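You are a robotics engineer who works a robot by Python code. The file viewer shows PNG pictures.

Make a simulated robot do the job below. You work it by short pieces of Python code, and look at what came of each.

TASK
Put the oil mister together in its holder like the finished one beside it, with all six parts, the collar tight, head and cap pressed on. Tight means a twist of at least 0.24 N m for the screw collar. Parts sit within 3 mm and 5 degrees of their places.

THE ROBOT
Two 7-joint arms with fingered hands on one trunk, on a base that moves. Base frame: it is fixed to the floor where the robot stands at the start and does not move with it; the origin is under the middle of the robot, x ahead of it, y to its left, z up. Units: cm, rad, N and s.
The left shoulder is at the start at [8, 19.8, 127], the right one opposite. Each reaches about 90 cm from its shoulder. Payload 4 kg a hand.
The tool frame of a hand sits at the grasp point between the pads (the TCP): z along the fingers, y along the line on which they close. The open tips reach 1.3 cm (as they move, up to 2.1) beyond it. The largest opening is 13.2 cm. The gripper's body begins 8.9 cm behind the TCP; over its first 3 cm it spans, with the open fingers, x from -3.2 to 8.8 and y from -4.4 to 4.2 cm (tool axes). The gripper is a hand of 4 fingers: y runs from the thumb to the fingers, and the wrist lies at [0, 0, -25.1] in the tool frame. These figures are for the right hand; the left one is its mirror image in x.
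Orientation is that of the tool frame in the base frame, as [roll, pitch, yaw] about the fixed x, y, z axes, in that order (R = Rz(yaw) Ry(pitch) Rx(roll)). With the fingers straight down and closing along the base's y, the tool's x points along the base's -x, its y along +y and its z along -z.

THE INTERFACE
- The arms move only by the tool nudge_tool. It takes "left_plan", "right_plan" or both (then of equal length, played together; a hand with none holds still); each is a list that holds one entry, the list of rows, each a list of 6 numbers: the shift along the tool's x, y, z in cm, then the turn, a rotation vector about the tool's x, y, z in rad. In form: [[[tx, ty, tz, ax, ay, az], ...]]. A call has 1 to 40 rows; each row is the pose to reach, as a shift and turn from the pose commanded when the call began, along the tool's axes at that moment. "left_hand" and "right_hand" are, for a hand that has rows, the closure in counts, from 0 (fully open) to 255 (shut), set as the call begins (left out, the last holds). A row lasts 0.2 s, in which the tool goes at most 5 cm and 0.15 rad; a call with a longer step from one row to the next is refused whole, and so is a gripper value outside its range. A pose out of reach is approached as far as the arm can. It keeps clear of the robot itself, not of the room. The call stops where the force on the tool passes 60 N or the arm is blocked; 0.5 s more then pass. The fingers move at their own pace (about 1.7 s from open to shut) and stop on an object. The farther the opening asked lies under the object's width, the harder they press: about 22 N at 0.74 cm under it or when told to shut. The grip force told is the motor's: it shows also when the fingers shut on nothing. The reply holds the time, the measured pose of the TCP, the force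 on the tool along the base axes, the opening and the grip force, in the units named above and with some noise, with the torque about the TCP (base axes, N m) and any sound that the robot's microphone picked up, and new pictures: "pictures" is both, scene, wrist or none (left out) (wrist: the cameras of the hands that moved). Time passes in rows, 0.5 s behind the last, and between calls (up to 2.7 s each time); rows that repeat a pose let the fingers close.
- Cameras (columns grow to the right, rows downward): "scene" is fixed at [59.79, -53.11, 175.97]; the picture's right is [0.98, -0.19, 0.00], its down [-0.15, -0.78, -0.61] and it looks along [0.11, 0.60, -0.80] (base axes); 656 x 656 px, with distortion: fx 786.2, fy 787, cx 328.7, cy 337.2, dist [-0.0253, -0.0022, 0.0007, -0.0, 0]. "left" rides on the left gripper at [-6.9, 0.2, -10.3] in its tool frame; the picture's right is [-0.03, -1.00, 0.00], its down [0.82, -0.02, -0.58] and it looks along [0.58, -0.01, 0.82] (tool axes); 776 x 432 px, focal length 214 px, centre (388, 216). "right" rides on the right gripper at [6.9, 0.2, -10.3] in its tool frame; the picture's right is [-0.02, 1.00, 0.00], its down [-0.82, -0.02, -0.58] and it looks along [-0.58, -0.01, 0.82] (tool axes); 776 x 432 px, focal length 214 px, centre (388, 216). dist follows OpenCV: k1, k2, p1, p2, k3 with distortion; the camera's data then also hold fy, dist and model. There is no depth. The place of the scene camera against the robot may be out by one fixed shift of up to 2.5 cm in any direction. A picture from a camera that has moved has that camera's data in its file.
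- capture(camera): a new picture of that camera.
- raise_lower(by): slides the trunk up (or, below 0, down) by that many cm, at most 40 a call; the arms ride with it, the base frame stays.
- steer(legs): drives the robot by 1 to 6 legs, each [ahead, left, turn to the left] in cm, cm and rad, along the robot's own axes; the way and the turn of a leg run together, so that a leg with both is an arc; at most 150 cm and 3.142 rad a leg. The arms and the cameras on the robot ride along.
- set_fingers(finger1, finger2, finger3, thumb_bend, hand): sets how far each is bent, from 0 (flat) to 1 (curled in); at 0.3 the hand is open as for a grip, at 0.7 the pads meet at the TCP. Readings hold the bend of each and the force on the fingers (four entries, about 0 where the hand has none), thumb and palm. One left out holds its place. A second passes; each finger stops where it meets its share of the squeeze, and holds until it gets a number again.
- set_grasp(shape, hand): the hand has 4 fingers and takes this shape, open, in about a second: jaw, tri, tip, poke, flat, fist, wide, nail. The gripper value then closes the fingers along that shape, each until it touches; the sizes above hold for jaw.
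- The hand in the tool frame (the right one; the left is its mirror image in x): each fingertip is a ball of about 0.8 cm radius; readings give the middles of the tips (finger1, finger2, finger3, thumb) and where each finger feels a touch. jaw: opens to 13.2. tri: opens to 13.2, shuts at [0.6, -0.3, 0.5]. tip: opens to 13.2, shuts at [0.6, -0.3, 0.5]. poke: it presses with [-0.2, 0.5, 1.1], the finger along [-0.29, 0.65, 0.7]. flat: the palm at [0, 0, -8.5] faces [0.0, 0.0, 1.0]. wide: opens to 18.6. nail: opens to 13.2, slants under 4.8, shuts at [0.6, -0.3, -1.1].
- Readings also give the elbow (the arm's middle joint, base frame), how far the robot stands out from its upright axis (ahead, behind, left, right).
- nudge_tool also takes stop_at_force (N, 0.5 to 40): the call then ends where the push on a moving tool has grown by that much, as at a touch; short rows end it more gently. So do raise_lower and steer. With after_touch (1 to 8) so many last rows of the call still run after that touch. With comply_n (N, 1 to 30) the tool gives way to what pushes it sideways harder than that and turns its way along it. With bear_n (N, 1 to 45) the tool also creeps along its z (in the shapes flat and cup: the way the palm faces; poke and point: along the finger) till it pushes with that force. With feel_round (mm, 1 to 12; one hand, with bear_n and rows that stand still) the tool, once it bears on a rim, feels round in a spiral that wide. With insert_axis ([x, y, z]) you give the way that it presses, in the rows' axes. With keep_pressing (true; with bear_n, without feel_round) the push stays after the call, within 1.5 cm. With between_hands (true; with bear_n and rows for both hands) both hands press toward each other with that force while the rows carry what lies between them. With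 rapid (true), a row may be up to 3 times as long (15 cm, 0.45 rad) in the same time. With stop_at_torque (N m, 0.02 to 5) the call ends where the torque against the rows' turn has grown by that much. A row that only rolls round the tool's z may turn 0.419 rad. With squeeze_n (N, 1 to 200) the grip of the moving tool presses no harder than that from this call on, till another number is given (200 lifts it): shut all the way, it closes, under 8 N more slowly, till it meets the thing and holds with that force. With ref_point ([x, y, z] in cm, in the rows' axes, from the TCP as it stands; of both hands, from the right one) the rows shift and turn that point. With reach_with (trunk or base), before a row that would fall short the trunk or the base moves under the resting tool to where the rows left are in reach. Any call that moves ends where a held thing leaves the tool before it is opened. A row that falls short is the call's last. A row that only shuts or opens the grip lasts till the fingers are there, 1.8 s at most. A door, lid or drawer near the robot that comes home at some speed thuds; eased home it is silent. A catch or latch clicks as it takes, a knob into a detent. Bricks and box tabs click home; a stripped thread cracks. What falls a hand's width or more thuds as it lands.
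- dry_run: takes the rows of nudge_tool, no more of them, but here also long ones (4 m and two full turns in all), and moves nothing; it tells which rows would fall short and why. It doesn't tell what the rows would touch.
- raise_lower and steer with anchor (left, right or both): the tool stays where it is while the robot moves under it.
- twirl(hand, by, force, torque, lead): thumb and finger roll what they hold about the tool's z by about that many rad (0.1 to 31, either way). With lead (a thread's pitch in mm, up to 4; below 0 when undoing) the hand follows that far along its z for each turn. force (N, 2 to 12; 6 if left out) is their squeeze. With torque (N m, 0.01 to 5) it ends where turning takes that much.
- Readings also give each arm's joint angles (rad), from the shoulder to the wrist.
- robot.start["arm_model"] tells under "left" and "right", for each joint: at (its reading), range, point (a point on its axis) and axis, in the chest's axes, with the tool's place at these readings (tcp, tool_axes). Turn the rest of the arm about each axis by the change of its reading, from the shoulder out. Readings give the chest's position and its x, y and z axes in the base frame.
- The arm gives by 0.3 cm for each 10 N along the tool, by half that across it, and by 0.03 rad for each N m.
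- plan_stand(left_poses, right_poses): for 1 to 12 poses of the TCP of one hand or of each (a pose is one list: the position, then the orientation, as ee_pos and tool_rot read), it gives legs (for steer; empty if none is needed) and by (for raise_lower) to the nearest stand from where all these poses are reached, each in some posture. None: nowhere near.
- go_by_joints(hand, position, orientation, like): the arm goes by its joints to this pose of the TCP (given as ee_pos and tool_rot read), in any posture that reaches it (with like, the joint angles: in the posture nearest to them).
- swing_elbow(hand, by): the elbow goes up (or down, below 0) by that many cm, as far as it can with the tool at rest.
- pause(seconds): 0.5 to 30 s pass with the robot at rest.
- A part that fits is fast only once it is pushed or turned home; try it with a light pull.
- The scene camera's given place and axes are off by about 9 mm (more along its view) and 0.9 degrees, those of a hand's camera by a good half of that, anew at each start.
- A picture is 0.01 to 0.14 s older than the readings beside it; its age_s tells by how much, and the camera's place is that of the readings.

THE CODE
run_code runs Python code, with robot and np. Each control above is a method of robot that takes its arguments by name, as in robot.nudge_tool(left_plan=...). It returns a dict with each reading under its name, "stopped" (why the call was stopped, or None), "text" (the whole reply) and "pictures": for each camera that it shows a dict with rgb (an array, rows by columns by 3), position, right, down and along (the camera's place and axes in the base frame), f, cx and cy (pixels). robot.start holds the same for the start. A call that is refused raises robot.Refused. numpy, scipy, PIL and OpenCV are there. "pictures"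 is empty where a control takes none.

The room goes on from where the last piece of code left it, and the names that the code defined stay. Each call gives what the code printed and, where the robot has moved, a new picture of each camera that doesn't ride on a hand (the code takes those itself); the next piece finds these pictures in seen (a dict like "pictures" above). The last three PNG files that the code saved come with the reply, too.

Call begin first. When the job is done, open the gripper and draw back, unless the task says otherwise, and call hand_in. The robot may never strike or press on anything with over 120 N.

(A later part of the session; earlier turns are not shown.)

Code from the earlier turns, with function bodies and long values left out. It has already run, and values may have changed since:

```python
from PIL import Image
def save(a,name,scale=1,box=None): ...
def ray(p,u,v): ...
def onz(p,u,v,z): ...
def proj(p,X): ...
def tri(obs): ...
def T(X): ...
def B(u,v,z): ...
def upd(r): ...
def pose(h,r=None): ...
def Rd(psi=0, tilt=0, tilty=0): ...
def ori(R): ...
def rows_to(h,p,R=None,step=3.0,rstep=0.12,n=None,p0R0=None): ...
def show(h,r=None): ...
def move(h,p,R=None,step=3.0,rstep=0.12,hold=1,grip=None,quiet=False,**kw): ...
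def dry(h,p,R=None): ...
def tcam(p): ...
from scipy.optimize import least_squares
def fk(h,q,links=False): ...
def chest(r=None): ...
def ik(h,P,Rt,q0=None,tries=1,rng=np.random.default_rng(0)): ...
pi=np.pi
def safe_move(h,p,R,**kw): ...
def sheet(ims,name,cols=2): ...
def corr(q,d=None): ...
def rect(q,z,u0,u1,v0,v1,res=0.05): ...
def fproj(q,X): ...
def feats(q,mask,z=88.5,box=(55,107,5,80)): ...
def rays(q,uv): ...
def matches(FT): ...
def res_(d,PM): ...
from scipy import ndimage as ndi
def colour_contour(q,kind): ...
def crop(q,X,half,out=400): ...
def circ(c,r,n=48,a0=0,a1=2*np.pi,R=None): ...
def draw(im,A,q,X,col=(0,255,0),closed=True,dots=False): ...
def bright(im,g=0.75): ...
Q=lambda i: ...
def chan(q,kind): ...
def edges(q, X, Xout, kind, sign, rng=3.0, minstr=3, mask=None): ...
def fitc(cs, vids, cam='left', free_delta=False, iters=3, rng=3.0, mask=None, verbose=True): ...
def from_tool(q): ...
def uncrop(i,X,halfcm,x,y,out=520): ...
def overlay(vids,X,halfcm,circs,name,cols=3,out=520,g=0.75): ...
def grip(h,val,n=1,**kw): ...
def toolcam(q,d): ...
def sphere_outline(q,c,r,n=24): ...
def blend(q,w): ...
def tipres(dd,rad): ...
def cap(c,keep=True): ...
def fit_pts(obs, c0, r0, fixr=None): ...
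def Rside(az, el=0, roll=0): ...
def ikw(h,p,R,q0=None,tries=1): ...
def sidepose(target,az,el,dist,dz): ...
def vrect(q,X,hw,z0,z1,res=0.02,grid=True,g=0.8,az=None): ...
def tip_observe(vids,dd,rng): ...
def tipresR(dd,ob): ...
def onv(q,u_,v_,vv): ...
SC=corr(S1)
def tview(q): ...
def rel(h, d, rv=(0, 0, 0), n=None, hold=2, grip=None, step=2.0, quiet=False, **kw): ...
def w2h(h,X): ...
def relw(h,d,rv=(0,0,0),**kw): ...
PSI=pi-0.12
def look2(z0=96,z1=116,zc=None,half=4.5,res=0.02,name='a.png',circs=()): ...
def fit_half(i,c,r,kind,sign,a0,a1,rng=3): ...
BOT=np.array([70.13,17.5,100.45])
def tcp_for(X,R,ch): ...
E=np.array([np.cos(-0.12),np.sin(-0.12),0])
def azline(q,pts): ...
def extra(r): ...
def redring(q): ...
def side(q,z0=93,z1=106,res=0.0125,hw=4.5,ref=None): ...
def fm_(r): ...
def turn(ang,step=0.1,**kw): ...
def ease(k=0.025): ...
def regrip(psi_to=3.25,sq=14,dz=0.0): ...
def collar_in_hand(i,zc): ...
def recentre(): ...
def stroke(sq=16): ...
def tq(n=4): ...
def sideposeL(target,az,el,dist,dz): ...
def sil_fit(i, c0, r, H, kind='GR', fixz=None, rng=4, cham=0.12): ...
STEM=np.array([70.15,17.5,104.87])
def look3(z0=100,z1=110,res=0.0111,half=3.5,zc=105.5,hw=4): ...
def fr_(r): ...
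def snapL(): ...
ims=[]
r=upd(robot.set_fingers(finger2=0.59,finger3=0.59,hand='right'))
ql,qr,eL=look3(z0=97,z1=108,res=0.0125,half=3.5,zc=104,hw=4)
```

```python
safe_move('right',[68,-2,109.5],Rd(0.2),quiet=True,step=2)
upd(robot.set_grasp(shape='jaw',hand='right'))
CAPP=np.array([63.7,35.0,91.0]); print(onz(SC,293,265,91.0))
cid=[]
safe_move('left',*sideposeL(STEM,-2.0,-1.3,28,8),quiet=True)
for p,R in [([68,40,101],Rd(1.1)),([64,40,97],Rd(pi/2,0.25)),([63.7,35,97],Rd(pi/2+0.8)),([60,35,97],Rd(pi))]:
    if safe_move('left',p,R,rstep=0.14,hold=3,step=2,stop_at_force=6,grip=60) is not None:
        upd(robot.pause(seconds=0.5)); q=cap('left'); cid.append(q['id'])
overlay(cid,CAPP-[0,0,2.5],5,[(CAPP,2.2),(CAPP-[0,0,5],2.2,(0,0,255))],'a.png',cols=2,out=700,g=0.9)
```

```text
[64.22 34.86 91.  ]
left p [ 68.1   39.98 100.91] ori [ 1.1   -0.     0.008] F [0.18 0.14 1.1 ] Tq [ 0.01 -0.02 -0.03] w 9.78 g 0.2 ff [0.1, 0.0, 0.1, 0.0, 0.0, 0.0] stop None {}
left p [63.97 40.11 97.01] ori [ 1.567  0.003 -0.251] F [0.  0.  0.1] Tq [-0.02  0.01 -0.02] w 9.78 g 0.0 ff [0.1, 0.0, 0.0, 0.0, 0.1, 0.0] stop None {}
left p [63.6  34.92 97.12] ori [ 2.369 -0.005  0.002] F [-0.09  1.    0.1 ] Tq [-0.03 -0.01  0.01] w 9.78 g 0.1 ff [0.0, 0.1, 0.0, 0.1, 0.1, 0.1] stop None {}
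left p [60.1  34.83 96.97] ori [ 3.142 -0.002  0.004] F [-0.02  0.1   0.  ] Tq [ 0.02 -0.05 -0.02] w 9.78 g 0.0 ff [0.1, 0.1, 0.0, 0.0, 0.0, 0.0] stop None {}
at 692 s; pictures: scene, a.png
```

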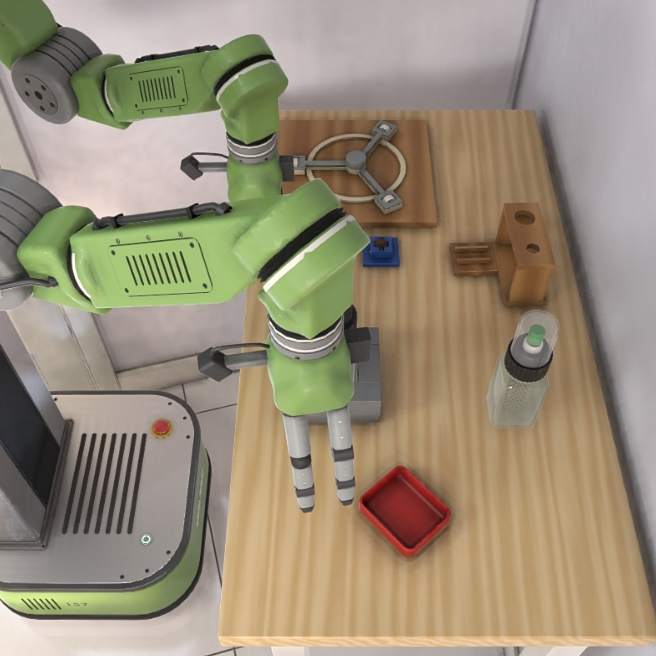

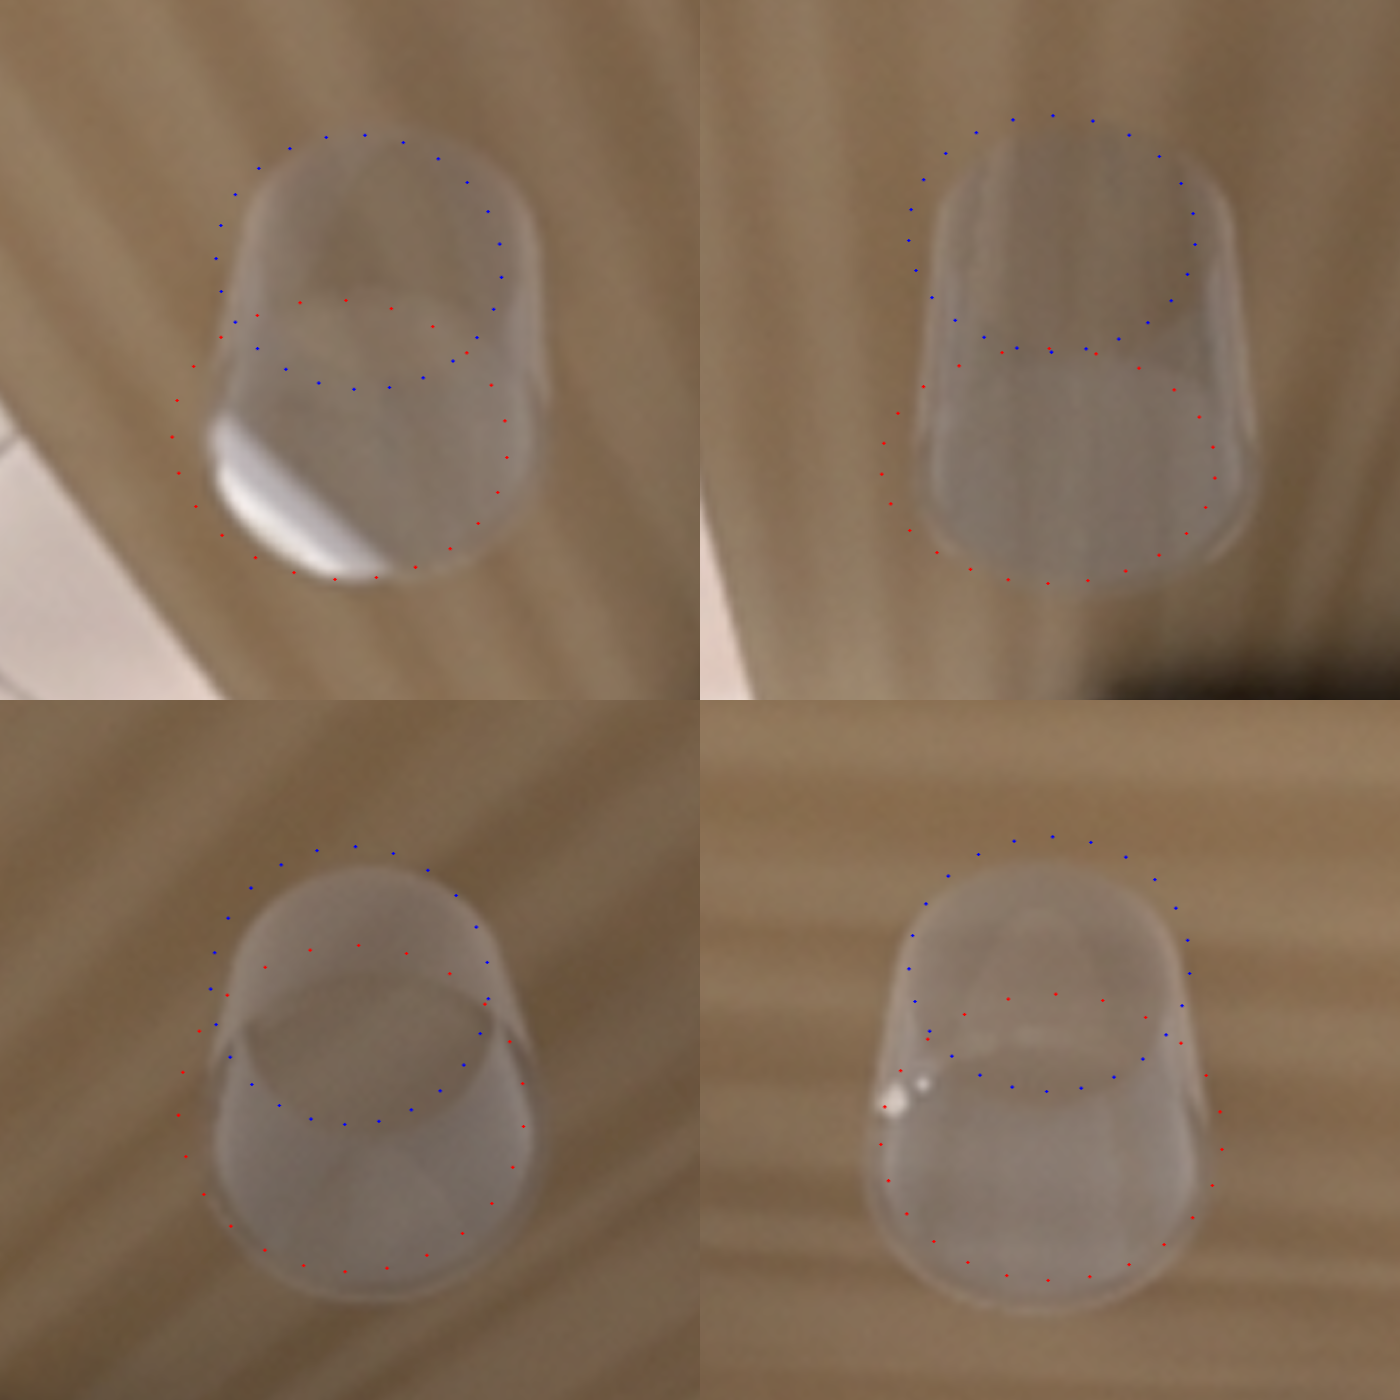

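```python
def chan(q,kind,_old=chan):
    if kind=='sat':
        a=ndi.gaussian_filter(q['rgb'].astype(np.float32),(0.6,0.6,0)); return 200*a[...,2]/(a[...,0]+1)
    return _old(q,kind)
def cyl_multi(vids,c0,r,H,kind,cham=0.1,rng=4,fixz=None):
    x=np.r_[c0,r]
    for it in range(3):
        ob=[]
        for i in vids:
            q=Q(i); a=np.arctan2(*(x[:3]-q['position'])[[1,0]])
            ob.append((q,cham,fit_half(i,x[:3]-[0,0,cham],x[3],kind,-1,a-1.4,a+1.4,rng if it==0 else 2)))
            ob.append((q,H,fit_half(i,x[:3]-[0,0,H],x[3],kind,-1,a+pi-1.2,a+pi+1.2,rng if it==0 else 2)))
        def f(x):
            o=[]
            for q,dz,pp in ob:
                P=fproj(q,circ(x[:3]-[0,0,dz],x[3],720))
                for _,u_,v_ in pp:
                    k=np.linalg.norm(P-[u_,v_],axis=1).argmin(); t=P[(k+1)%720]-P[k-1]; o.append((P[k]-[u_,v_])@np.array([t[1],-t[0]])/np.linalg.norm(t))
            return np.r_[o,30*(x[2]-fixz) if fixz is not None else 0]
        s=least_squares(f,x,loss='soft_l1',f_scale=0.4,diff_step=1e-4); x=s.x
    return x,np.median(abs(s.fun))
x,e=cyl_multi(cid,[64.25,34.85,91.0],2.22,5.0,'sat'); print(x,e); CAPP=x[:3].copy()
safe_move('left',[CAPP[0],CAPP[1],94],Rd(pi),grip=130,hold=3,step=1.5,stop_at_force=4); upd(robot.pause(seconds=0.5))
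q=cap('left'); i=tview(q); c=w2h('left',CAPP); xh,e=cyl_multi([i],c,x[3],5.0,'sat',fixz=c[2]); print(c,xh,e)
overlay(cid[1:]+[],CAPP-[0,0,2.5],5,[(CAPP-[0,0,0.1],x[3]),(CAPP-[0,0,5],x[3],(0,0,255))],'a.png',g=0.9)
overlay([i],c-[0,0,2.5],5,[(xh[:3]-[0,0,0.1],xh[3]),(xh[:3]-[0,0,5],xh[3],(0,0,255))],'b.png',g=0.9,out=700)
```

```text
[64.17 34.87 91.11  2.33] 0.3012252158608244
left p [64.14 34.97 93.85] ori [ 3.14  -0.002  0.004] F [0.16 0.23 0.3 ] Tq [-0.    0.01  0.  ] w 6.43 g 0.0 ff [0.1, 0.1, 0.1, 0.1, 0.1, 0.0] stop None {}
[-0.02  0.1  -2.74] [ 0.04  0.07 -2.74  2.3 ] 0.10222981503162594
at 695 s; pictures: scene, a.png, b.png
```

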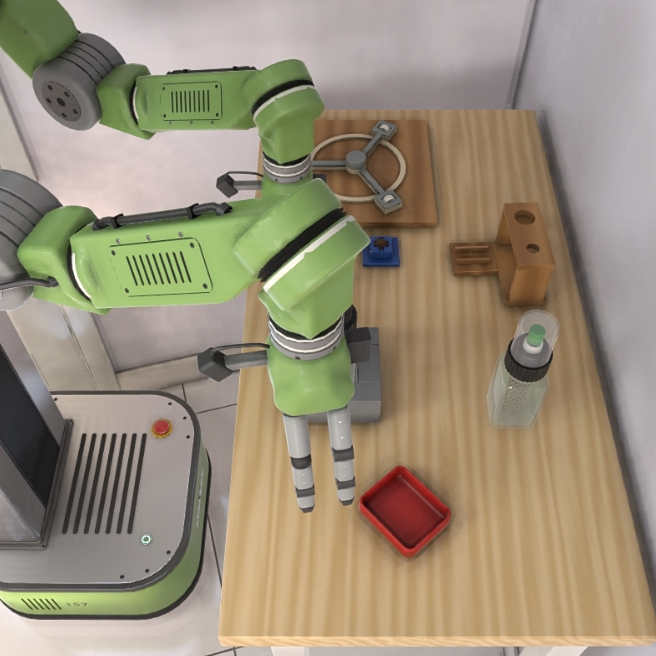

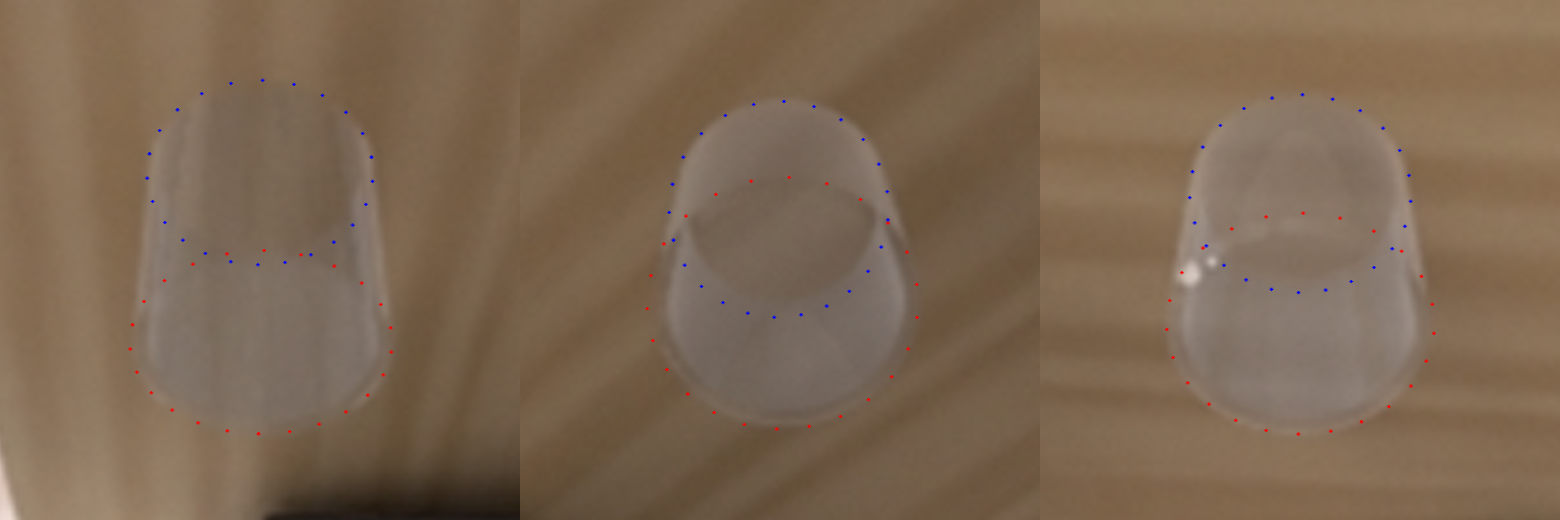

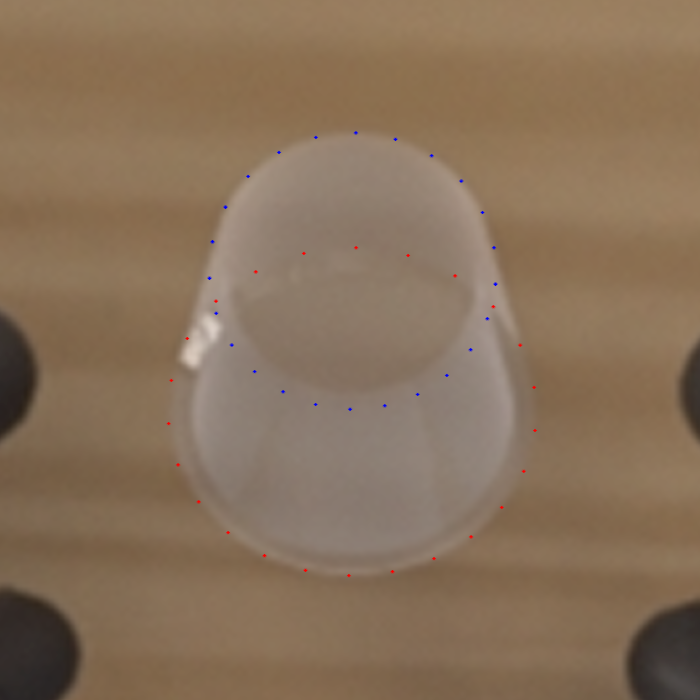

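```python
r=rel('left',[0.04,0.07,-4.2],step=0.7,stop_at_force=3)
assert not r['stopped']
r=grip('left',255,8,squeeze_n=12); r=upd(robot.pause(seconds=1.5)); show('left'); print(r['left_fingertips'],r.get('left_touch'))
relw('left',[0,0,4],step=0.8)
q=cap('left'); i=tview(q); c=np.array([0,0,1.47])
overlay([i],c-[0,0,2.5],5,[(c-[0,0,0.1],2.3),(c-[0,0,5],2.3,(0,0,255))],'b.png',g=0.9,out=700)
for el in (-0.8,-0.9,-1.0): print(el,dry('right',*sidepose(BOT,1.45,el,21,2.5)).split('\n')[0][:150])
```

```text
left p [64.05 34.75 89.79] ori [ 3.14  -0.002  0.005] F [0.26 0.25 0.3 ] Tq [ 0.01  0.01 -0.01] w 6.43 g 0.0 ff [0.0, 0.0, 0.1, 0.0, 0.0, 0.0] stop None {}
left p [64.04 34.77 89.75] ori [ 3.14  -0.002  0.004] F [0.77 0.76 0.  ] Tq [0.01 0.02 0.  ] w 2.61 g 12.6 ff [9.4, 12.8, 10.1, 0.0, 12.0, 0.0] stop None {}
[[-1.78, 2.26, 0.39], [1.85, 2.23, 0.5], [1.82, -2.08, 0.59], [-1.89, -1.78, 0.45]] [[-1.44, 1.95, 0.41], [1.56, 1.76, 0.47], [1.46, -1.54, 0.46], [-1.56, -1.32, 0.51]]
left p [63.99 34.9  93.57] ori [ 3.14  -0.002  0.004] F [-0.53  0.1   0.  ] Tq [-0.01 -0.02  0.01] w 2.61 g 11.6 ff [9.3, 13.3, 10.2, 0.1, 12.0, 0.0] stop None {}
-0.8 every row is in reach
-0.9 every row is in reach
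-1.0 every row is in reach
at 704 s; pictures: scene, b.png
```

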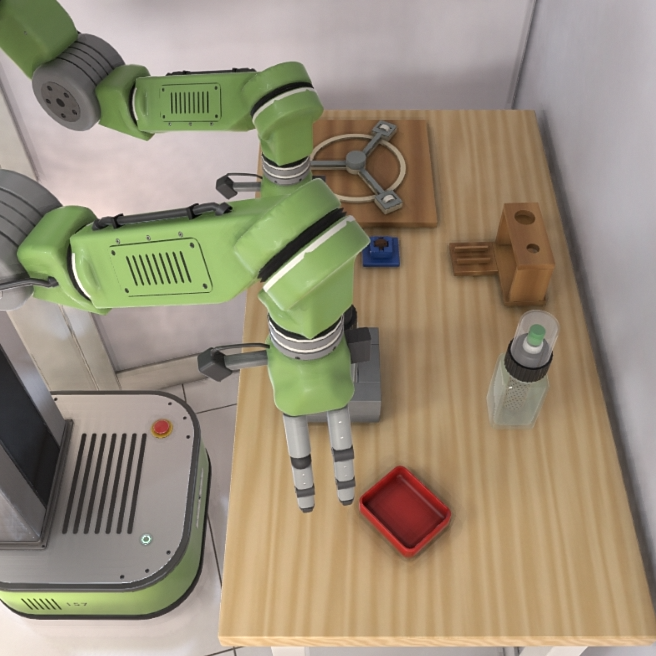

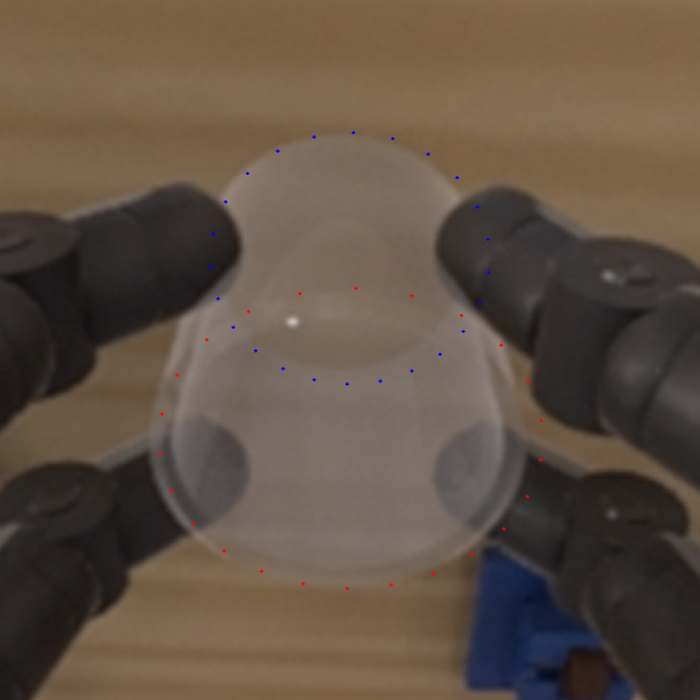

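```python
safe_move('right',[72,-3,105],Rside(1.3,-0.9),quiet=True,rstep=0.14)
OBS=sidepose(BOT,1.45,-0.85,20,2.0); safe_move('right',*OBS,hold=3,stop_at_force=6)
safe_move('left',[68,34,111],Rd(PSI),quiet=True,step=2)
R=Rd(PSI); safe_move('left',tcp_for([70.13,17.5,110.7],R,[0,0.14,0]),R,hold=3,step=1.5); upd(robot.pause(seconds=0.5))
ql,qr=look2(z0=98,z1=113,res=0.0143,half=5,zc=106)
```

```text
right p [69.35  9.45 99.3 ] ori [1.447 0.077 0.653] F [0.56 0.82 0.9 ] Tq [0.01 0.   0.  ] w 13.19 g 0.0 ff [0.0, 0.0, 0.0, 0.1, 0.0, 0.0] stop None {}
left p [ 70.01  17.64 110.52] ori [3.016 0.    0.001] F [ 0.04 -0.2   0.2 ] Tq [0.03 0.01 0.  ] w 2.65 g 11.9 ff [9.7, 16.3, 11.2, 0.0, 13.8, 0.1] stop None {}
at 720 s; pictures: scene, a.png
```

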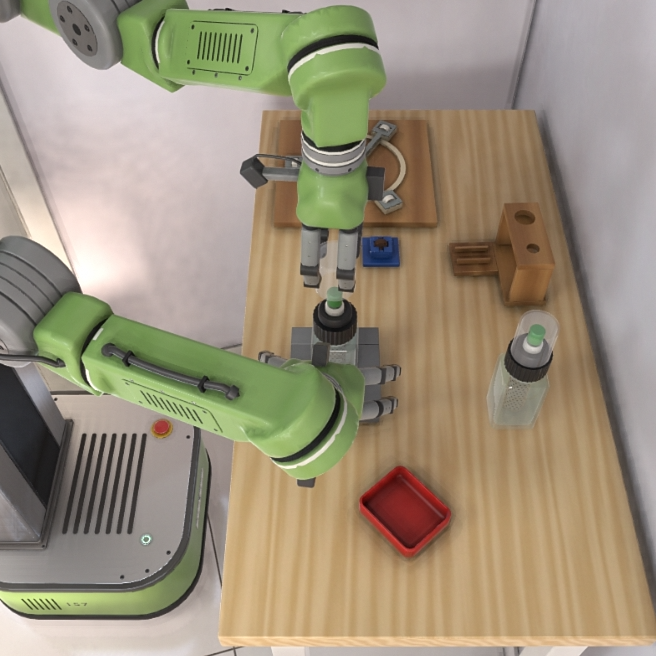

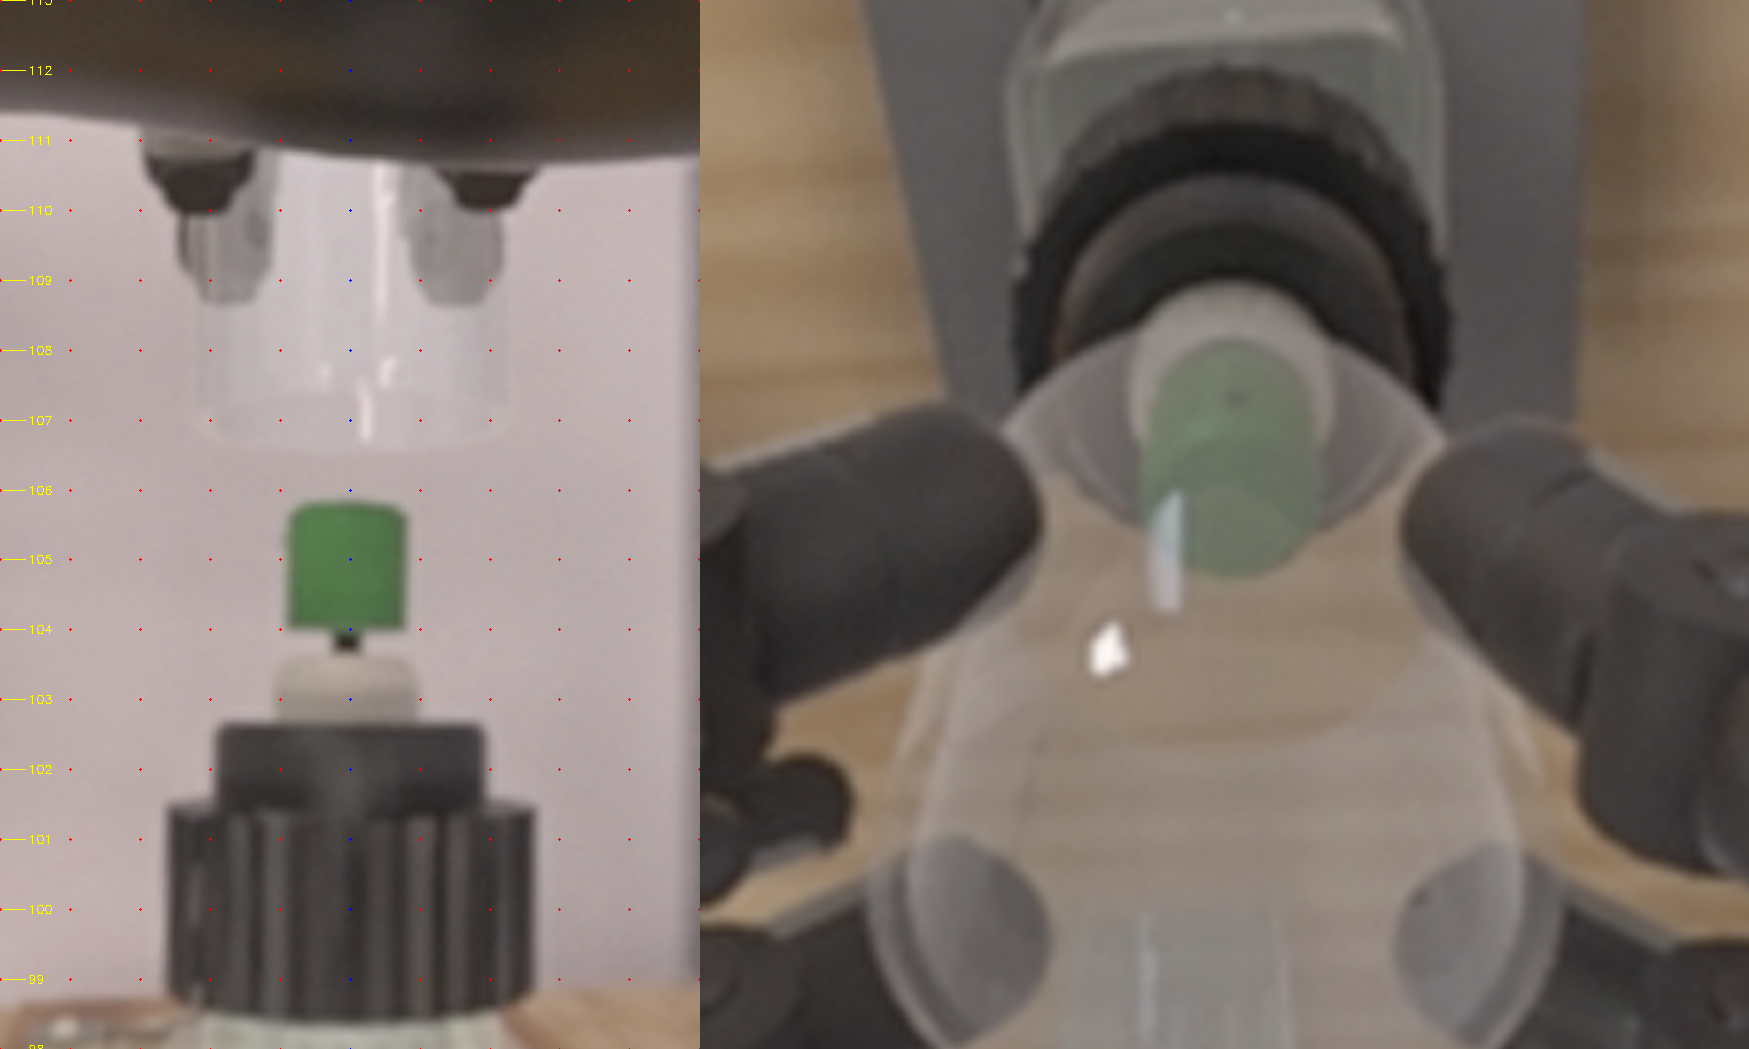

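```python
r=relw('left',[0,0,-3.95],step=0.5,hold=4,stop_at_force=3)
def look4():
    ql=cap('left'); qrs=[cap('right',False) for _ in range(1)]; qr=qrs[0]
    im,e=vrect(corr(qr),BOT,4,99,110,0.0111,grid=False); im0=vrect(corr(qr),BOT,4,99,110,0.0111)[0]
    f=im.astype(np.float32); bg=np.median(f[300:500,:100].reshape(-1,3),0); en=np.clip((f-bg)*4+128,0,255).astype(np.uint8)
    Image.fromarray(np.hstack([im0,en])).save('a.png')
    i=tview(ql); c=w2h('left',np.r_[BOT[:2],102.65])
    overlay([i],[0,0,-1.5],5,[],'b.png',g=0.8,out=900); return ql,qr,i
ql,qr,i=look4()
c=w2h('left',np.r_[BOT[:2],98.8]); ob=fit_half(i,c,2.62,'I',1,-1.2,1.2,rng=3); print('collar',c,fit_pts(ob,c,2.62,fixr=2.62))
c=np.array([0,0.14,1.37]); ob=fit_half(i,c,2.27,'sat',-1,pi-1.5,pi+1.5,rng=3); print('cap top',fit_pts(ob,c,2.27,fixr=2.27))
c=np.array([0,0.14,-3.55]); ob=fit_half(i,c,2.27,'I',-1,-0.9,0.9,rng=3); print('cap bottom',fit_pts(ob,c,2.27,fixr=2.27))
```

```text
left p [ 70.05  17.57 106.69] ori [3.016 0.    0.001] F [ 0.43  0.39 -0.3 ] Tq [ 0.02  0.01 -0.04] w 2.56 g 12.3 ff [10.5, 15.7, 11.8, 0.0, 13.2, 0.0] stop None {}
collar [-0.09  0.07 -7.89] (array([-0.14,  0.12, -7.67,  2.62]), np.float64(0.13017816308497368))
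cap top (array([-0.02,  0.18,  1.4 ,  2.27]), np.float64(0.16326652003054287))
cap bottom (array([ 0.06,  0.17, -3.25,  2.27]), np.float64(0.08123142378046345))
at 723 s; pictures: scene, a.png, b.png
```

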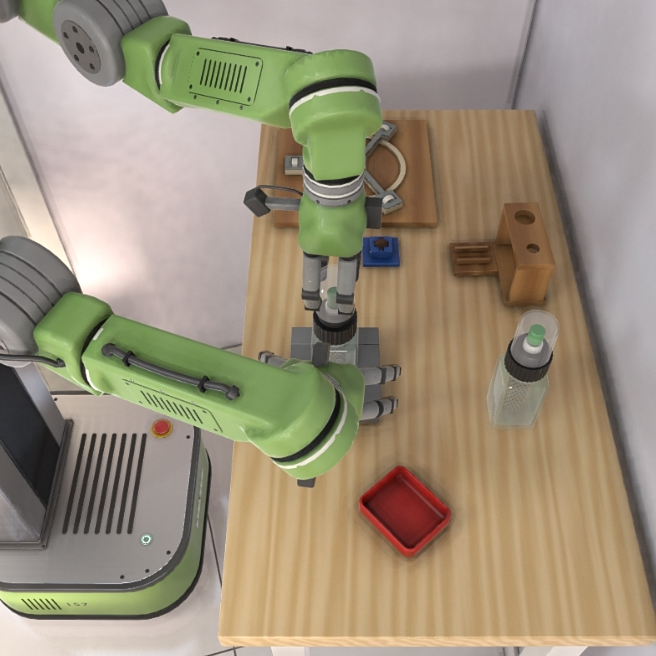

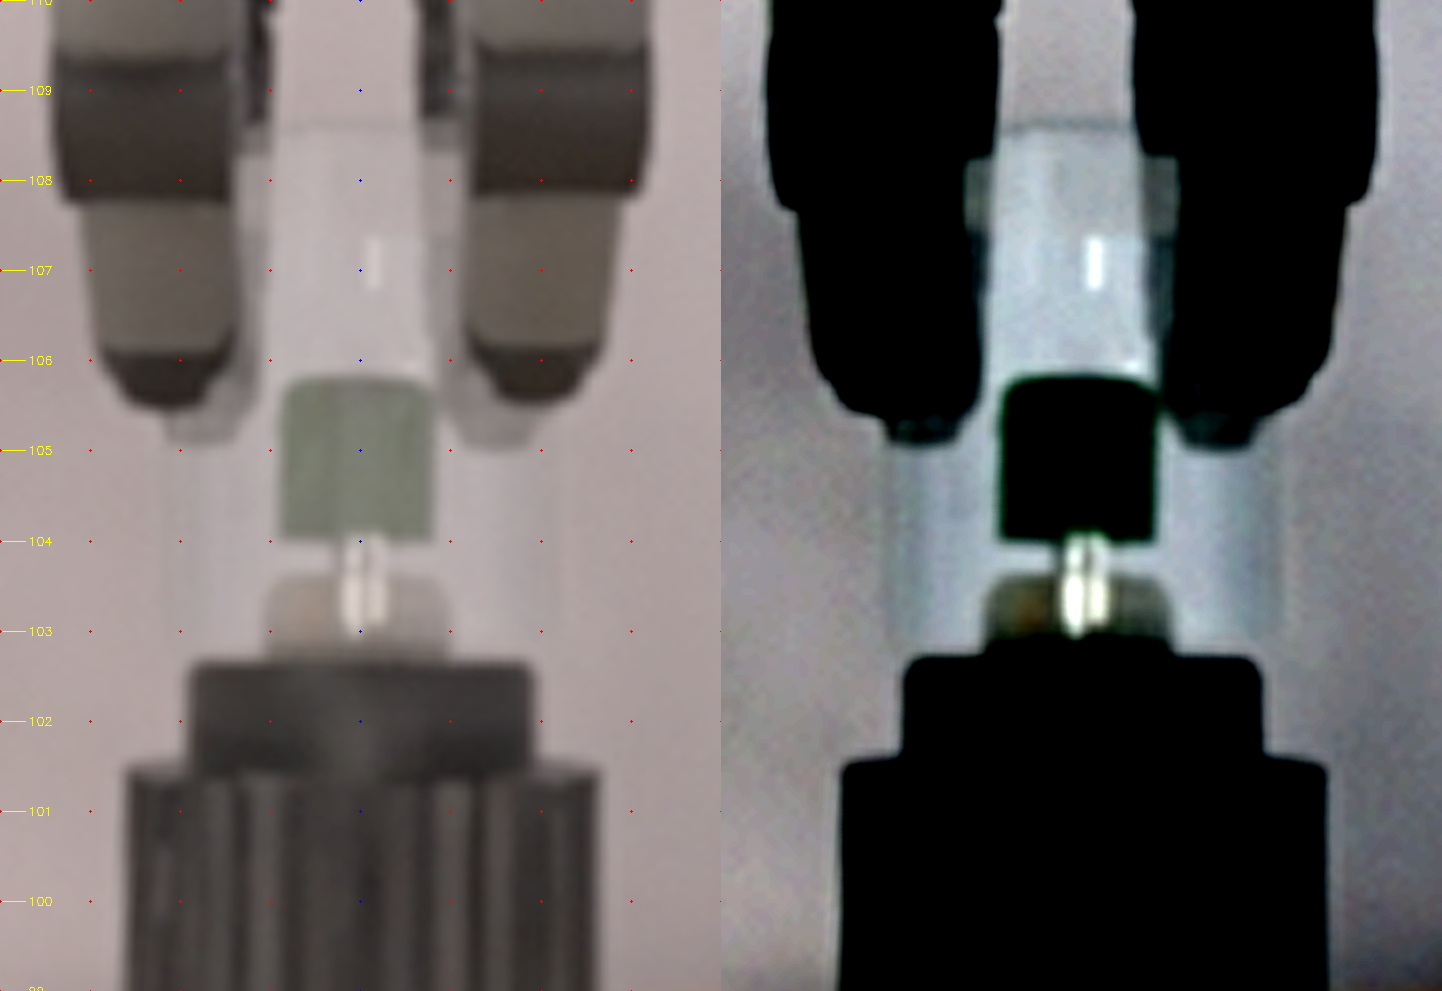

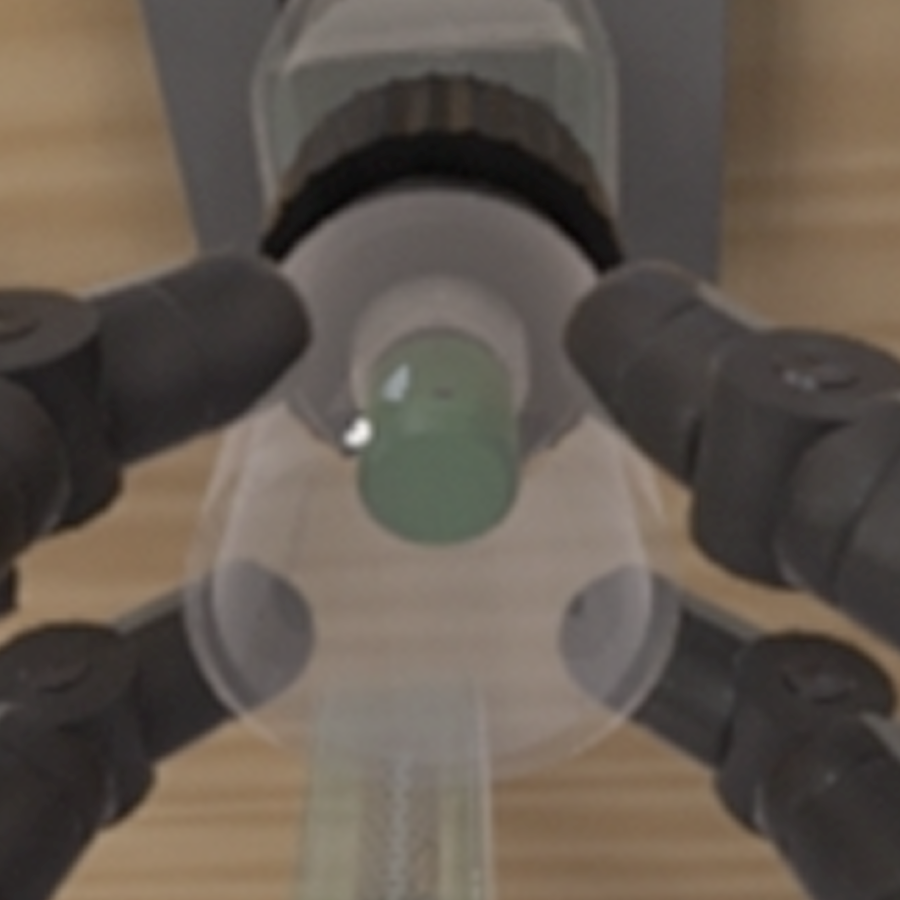

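```python
relw('left',-0.03*E,quiet=True); rel('left',[0,-0.05,0],quiet=True,squeeze_n=20)
r=relw('left',[0,0,-1.6],step=0.06,hold=3,stop_at_force=4)
ims=[]
def snapR():
    q=cap('right',False); ims.append(vrect(corr(q),BOT,3.2,99,109,0.016)[0])
def ex(r): return [l for l in extra(r) if 'allow' not in l and 'trunk' not in l]
print(ex(r)); snapR()
for k in range(12):
    r=relw('left',[0,0,-0.15],step=0.05,hold=4,stop_at_force=14,quiet=True); print(pose('left')[0],fm_(r),r['left_finger forces'],ex(r)); snapR()
    if r['stopped'] or fm_(r)[2]>16 or np.linalg.norm(fm_(r)[:2])>5: break
sel=[ims[0],ims[len(ims)//3],ims[2*len(ims)//3],ims[-1]]; sheet(sel,'a.png',4)
```

```text
left p [ 70.09  17.75 105.21] ori [3.016 0.    0.001] F [-0.62  1.1   0.4 ] Tq [0.01 0.03 0.  ] w 2.6 g 20.0 ff [18.8, 23.9, 19.9, 0.0, 21.9, 0.0] stop stopped in row 28 (left hand): the force on the tool changed by as much as was asked; the commanded pose now lies on the row's line, as far along as the tool got {}
["stopped in row 28 (left hand): the force on the tool changed by as much as was asked; the commanded pose now lies on the row's line, as far along as the tool got"]
[ 70.17  17.81 105.29] [-0.02 -0.02 -0.2 ] [18.8, 23.8, 19.6, 0.0, 22.0, 0.0] []
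[ 70.05  17.65 105.27] [-0.24  0.55  1.76] [18.9, 23.7, 19.5, 0.0, 22.2, 0.1] []
[ 70.02  17.63 105.26] [0.87 0.58 4.25] [18.7, 24.0, 20.1, 0.0, 22.4, 0.1] []
[ 70.07  17.61 105.25] [-1.29  1.43  5.65] [19.4, 23.7, 19.8, 0.0, 23.8, 0.0] []
[ 70.08  17.62 105.22] [-1.21  0.91  8.38] [20.6, 24.5, 20.8, 0.0, 23.9, 0.0] []
[ 70.08  17.6  105.22] [-2.13  0.26 10.49] [21.2, 25.0, 21.0, 0.0, 24.6, 0.0] ['heard: snap']
[ 70.02  17.69 105.23] [-1.36  0.83 13.78] [21.8, 25.5, 22.8, 0.1, 25.2, 0.1] []
[ 70.04  17.68 105.22] [-3.15  1.43 16.34] [22.5, 25.6, 22.3, 0.0, 26.4, 0.0] []
at 748 s; pictures: scene, a.png
```

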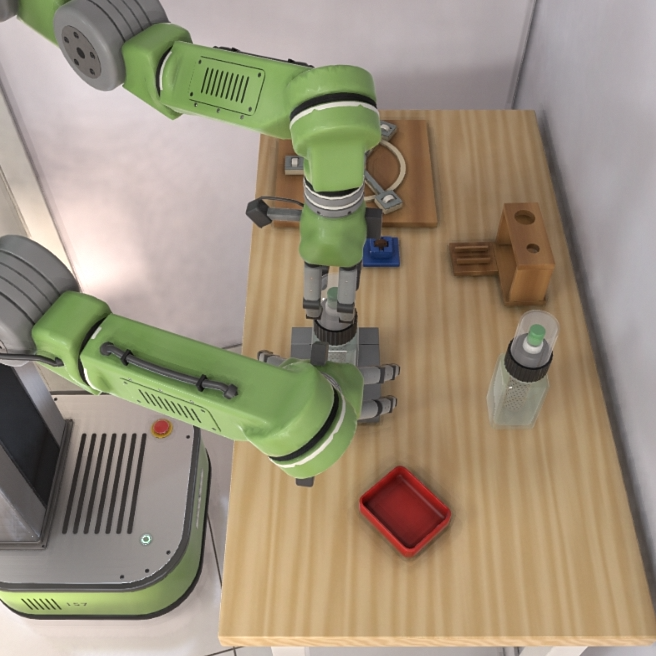

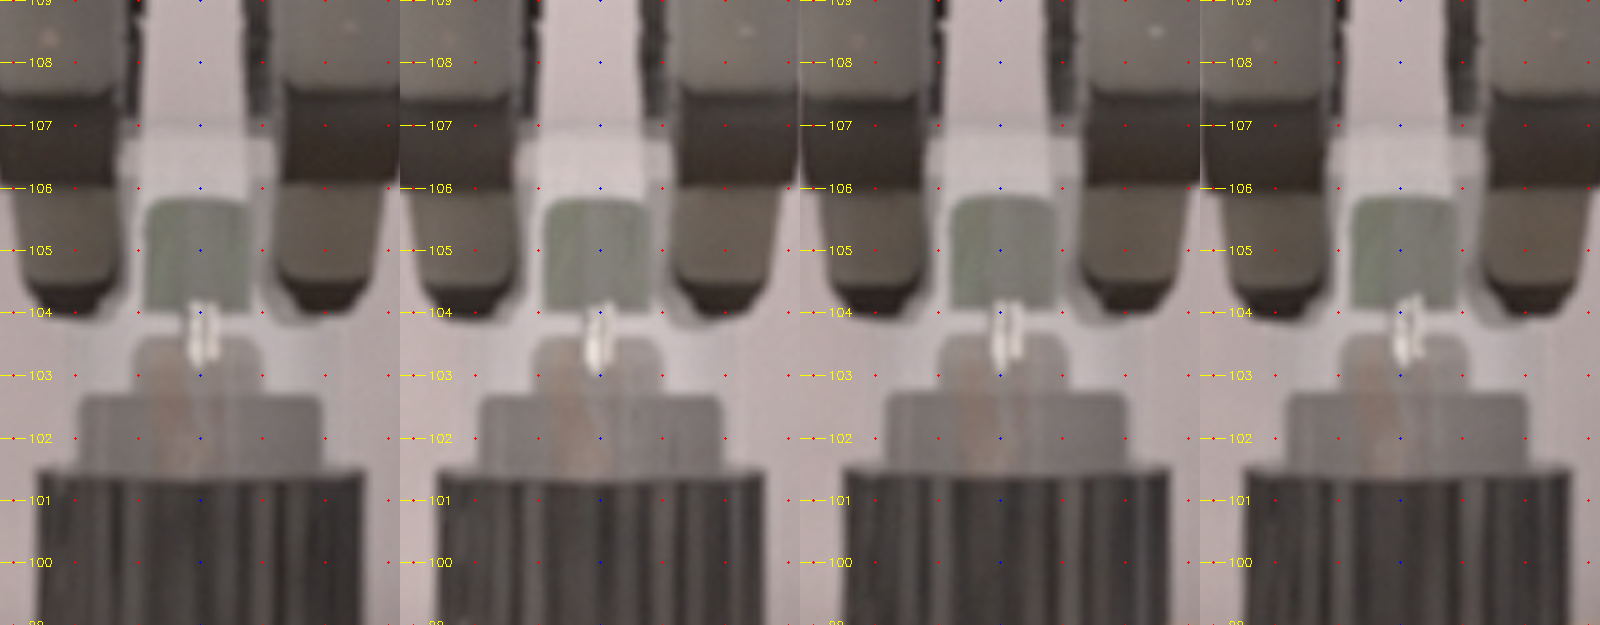

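```python
ims=[]
for k in range(12):
    r=relw('left',[0,0,0.15],hold=3,quiet=True); print(fm_(r),ex(r))
    if fm_(r)[2]<1.0: break
q0_=cap('right',False)
r=relw('left',[0,0,0.3],step=0.1,hold=5,quiet=True); print('pull',fm_(r),ex(r))
q1_=cap('right',False)
for k in range(8):
    r=relw('left',[0,0,-0.1],hold=4,quiet=True); print(fm_(r),ex(r))
    if fm_(r)[2]>1.5: break
q2_=cap('right',False)
sheet([vrect(corr(q_),BOT,4,88,109,0.02)[0] for q_ in (q0_,q1_,q2_)],'a.png',3)
```

```text
[-2.76  1.06 14.88] []
[-0.87  0.79 10.86] []
[-1.16  0.32  9.09] []
[ 0.56 -0.2   7.33] []
[-0.18 -0.61  3.72] []
[ 0.43 -0.97  2.54] []
[ 0.15 -0.71 -0.65] []
pull [-0.2  -0.04 -3.32] []
[-0.35  0.13 -3.03] []
[-0.28 -0.04 -3.15] []
[ 0.17  0.08 -3.35] []
[ 0.14 -0.   -0.98] []
[0.57 0.65 2.04] []
at 767 s; pictures: scene, a.png
```

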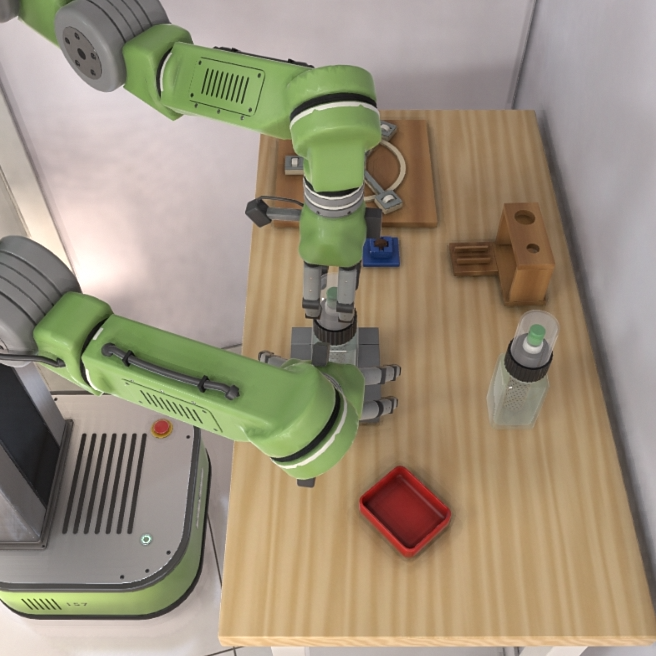

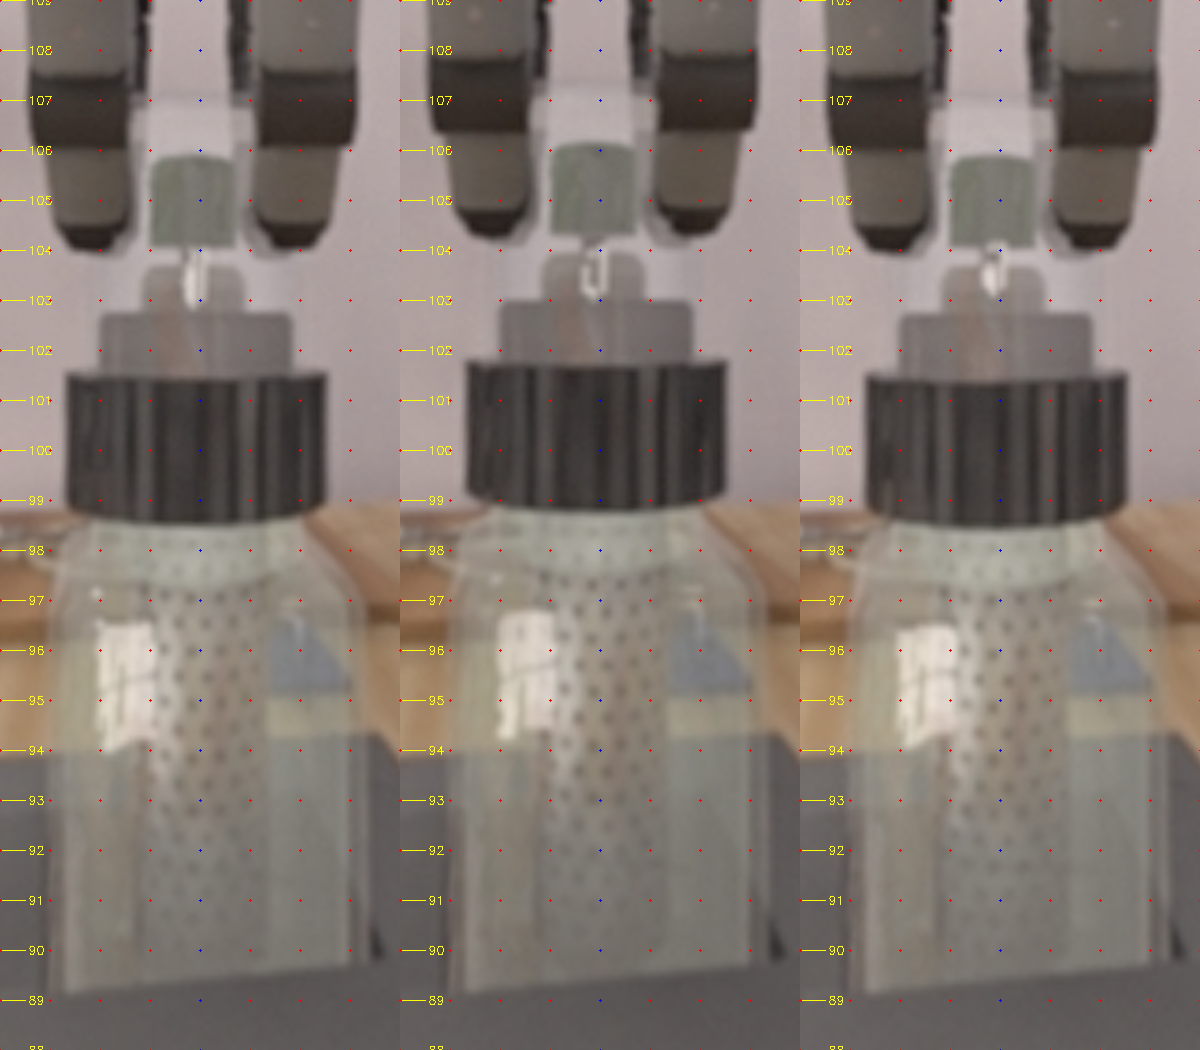

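```python
r=grip('left',120,4); show('left'); print(ex(r))
relw('left',[0,0,7],step=1.2)
safe_move('left',[66,42,113],Rd(PSI),quiet=True,grip=0)
upd(robot.pause(seconds=1)); qw=cap('right')
a=vrect(corr(qw),BOT,4.5,88,109,0.02)[0]
# same sort of view of the finished one, 2 cm lower as it stands on the table
safe_move('right',[73,-2,104],Rside(1.3,-0.9),quiet=True)
FIN2=np.array([93.0,13.3,98.5]); ok=safe_move('right',*sidepose(FIN2,0.9,-0.85,22,2.0),hold=3,stop_at_force=6); upd(robot.pause(seconds=1)); qf=cap('right')
b=vrect(corr(qf),FIN2,4.5,86.1,107.1,0.02)[0]
sheet([a,b[:a.shape[0]]],'a.png')
```

```text
left p [ 70.02  17.65 105.11] ori [ 3.015  0.002 -0.002] F [-0.05 -0.82  0.1 ] Tq [-0.03  0.   -0.03] w 6.88 g 0.1 ff [0.1, 0.1, 0.1, 0.1, 0.0, 0.0] stop None {}
[]
left p [ 70.04  17.66 112.24] ori [ 3.015  0.002 -0.002] F [-0.78  0.36 -0.5 ] Tq [-0.   -0.03  0.01] w 6.88 g 0.1 ff [0.0, 0.0, 0.1, 0.0, 0.0, 0.0] stop None {}
right p [86.91  5.43 97.18] ori [0.895 0.417 0.515] F [-0.33  0.14  0.8 ] Tq [ 0.02 -0.01  0.02] w 13.19 g 0.0 ff [0.0, 0.0, 0.0, 0.0, 0.1, 0.1] stop None {}
at 785 s; pictures: scene, a.png
```

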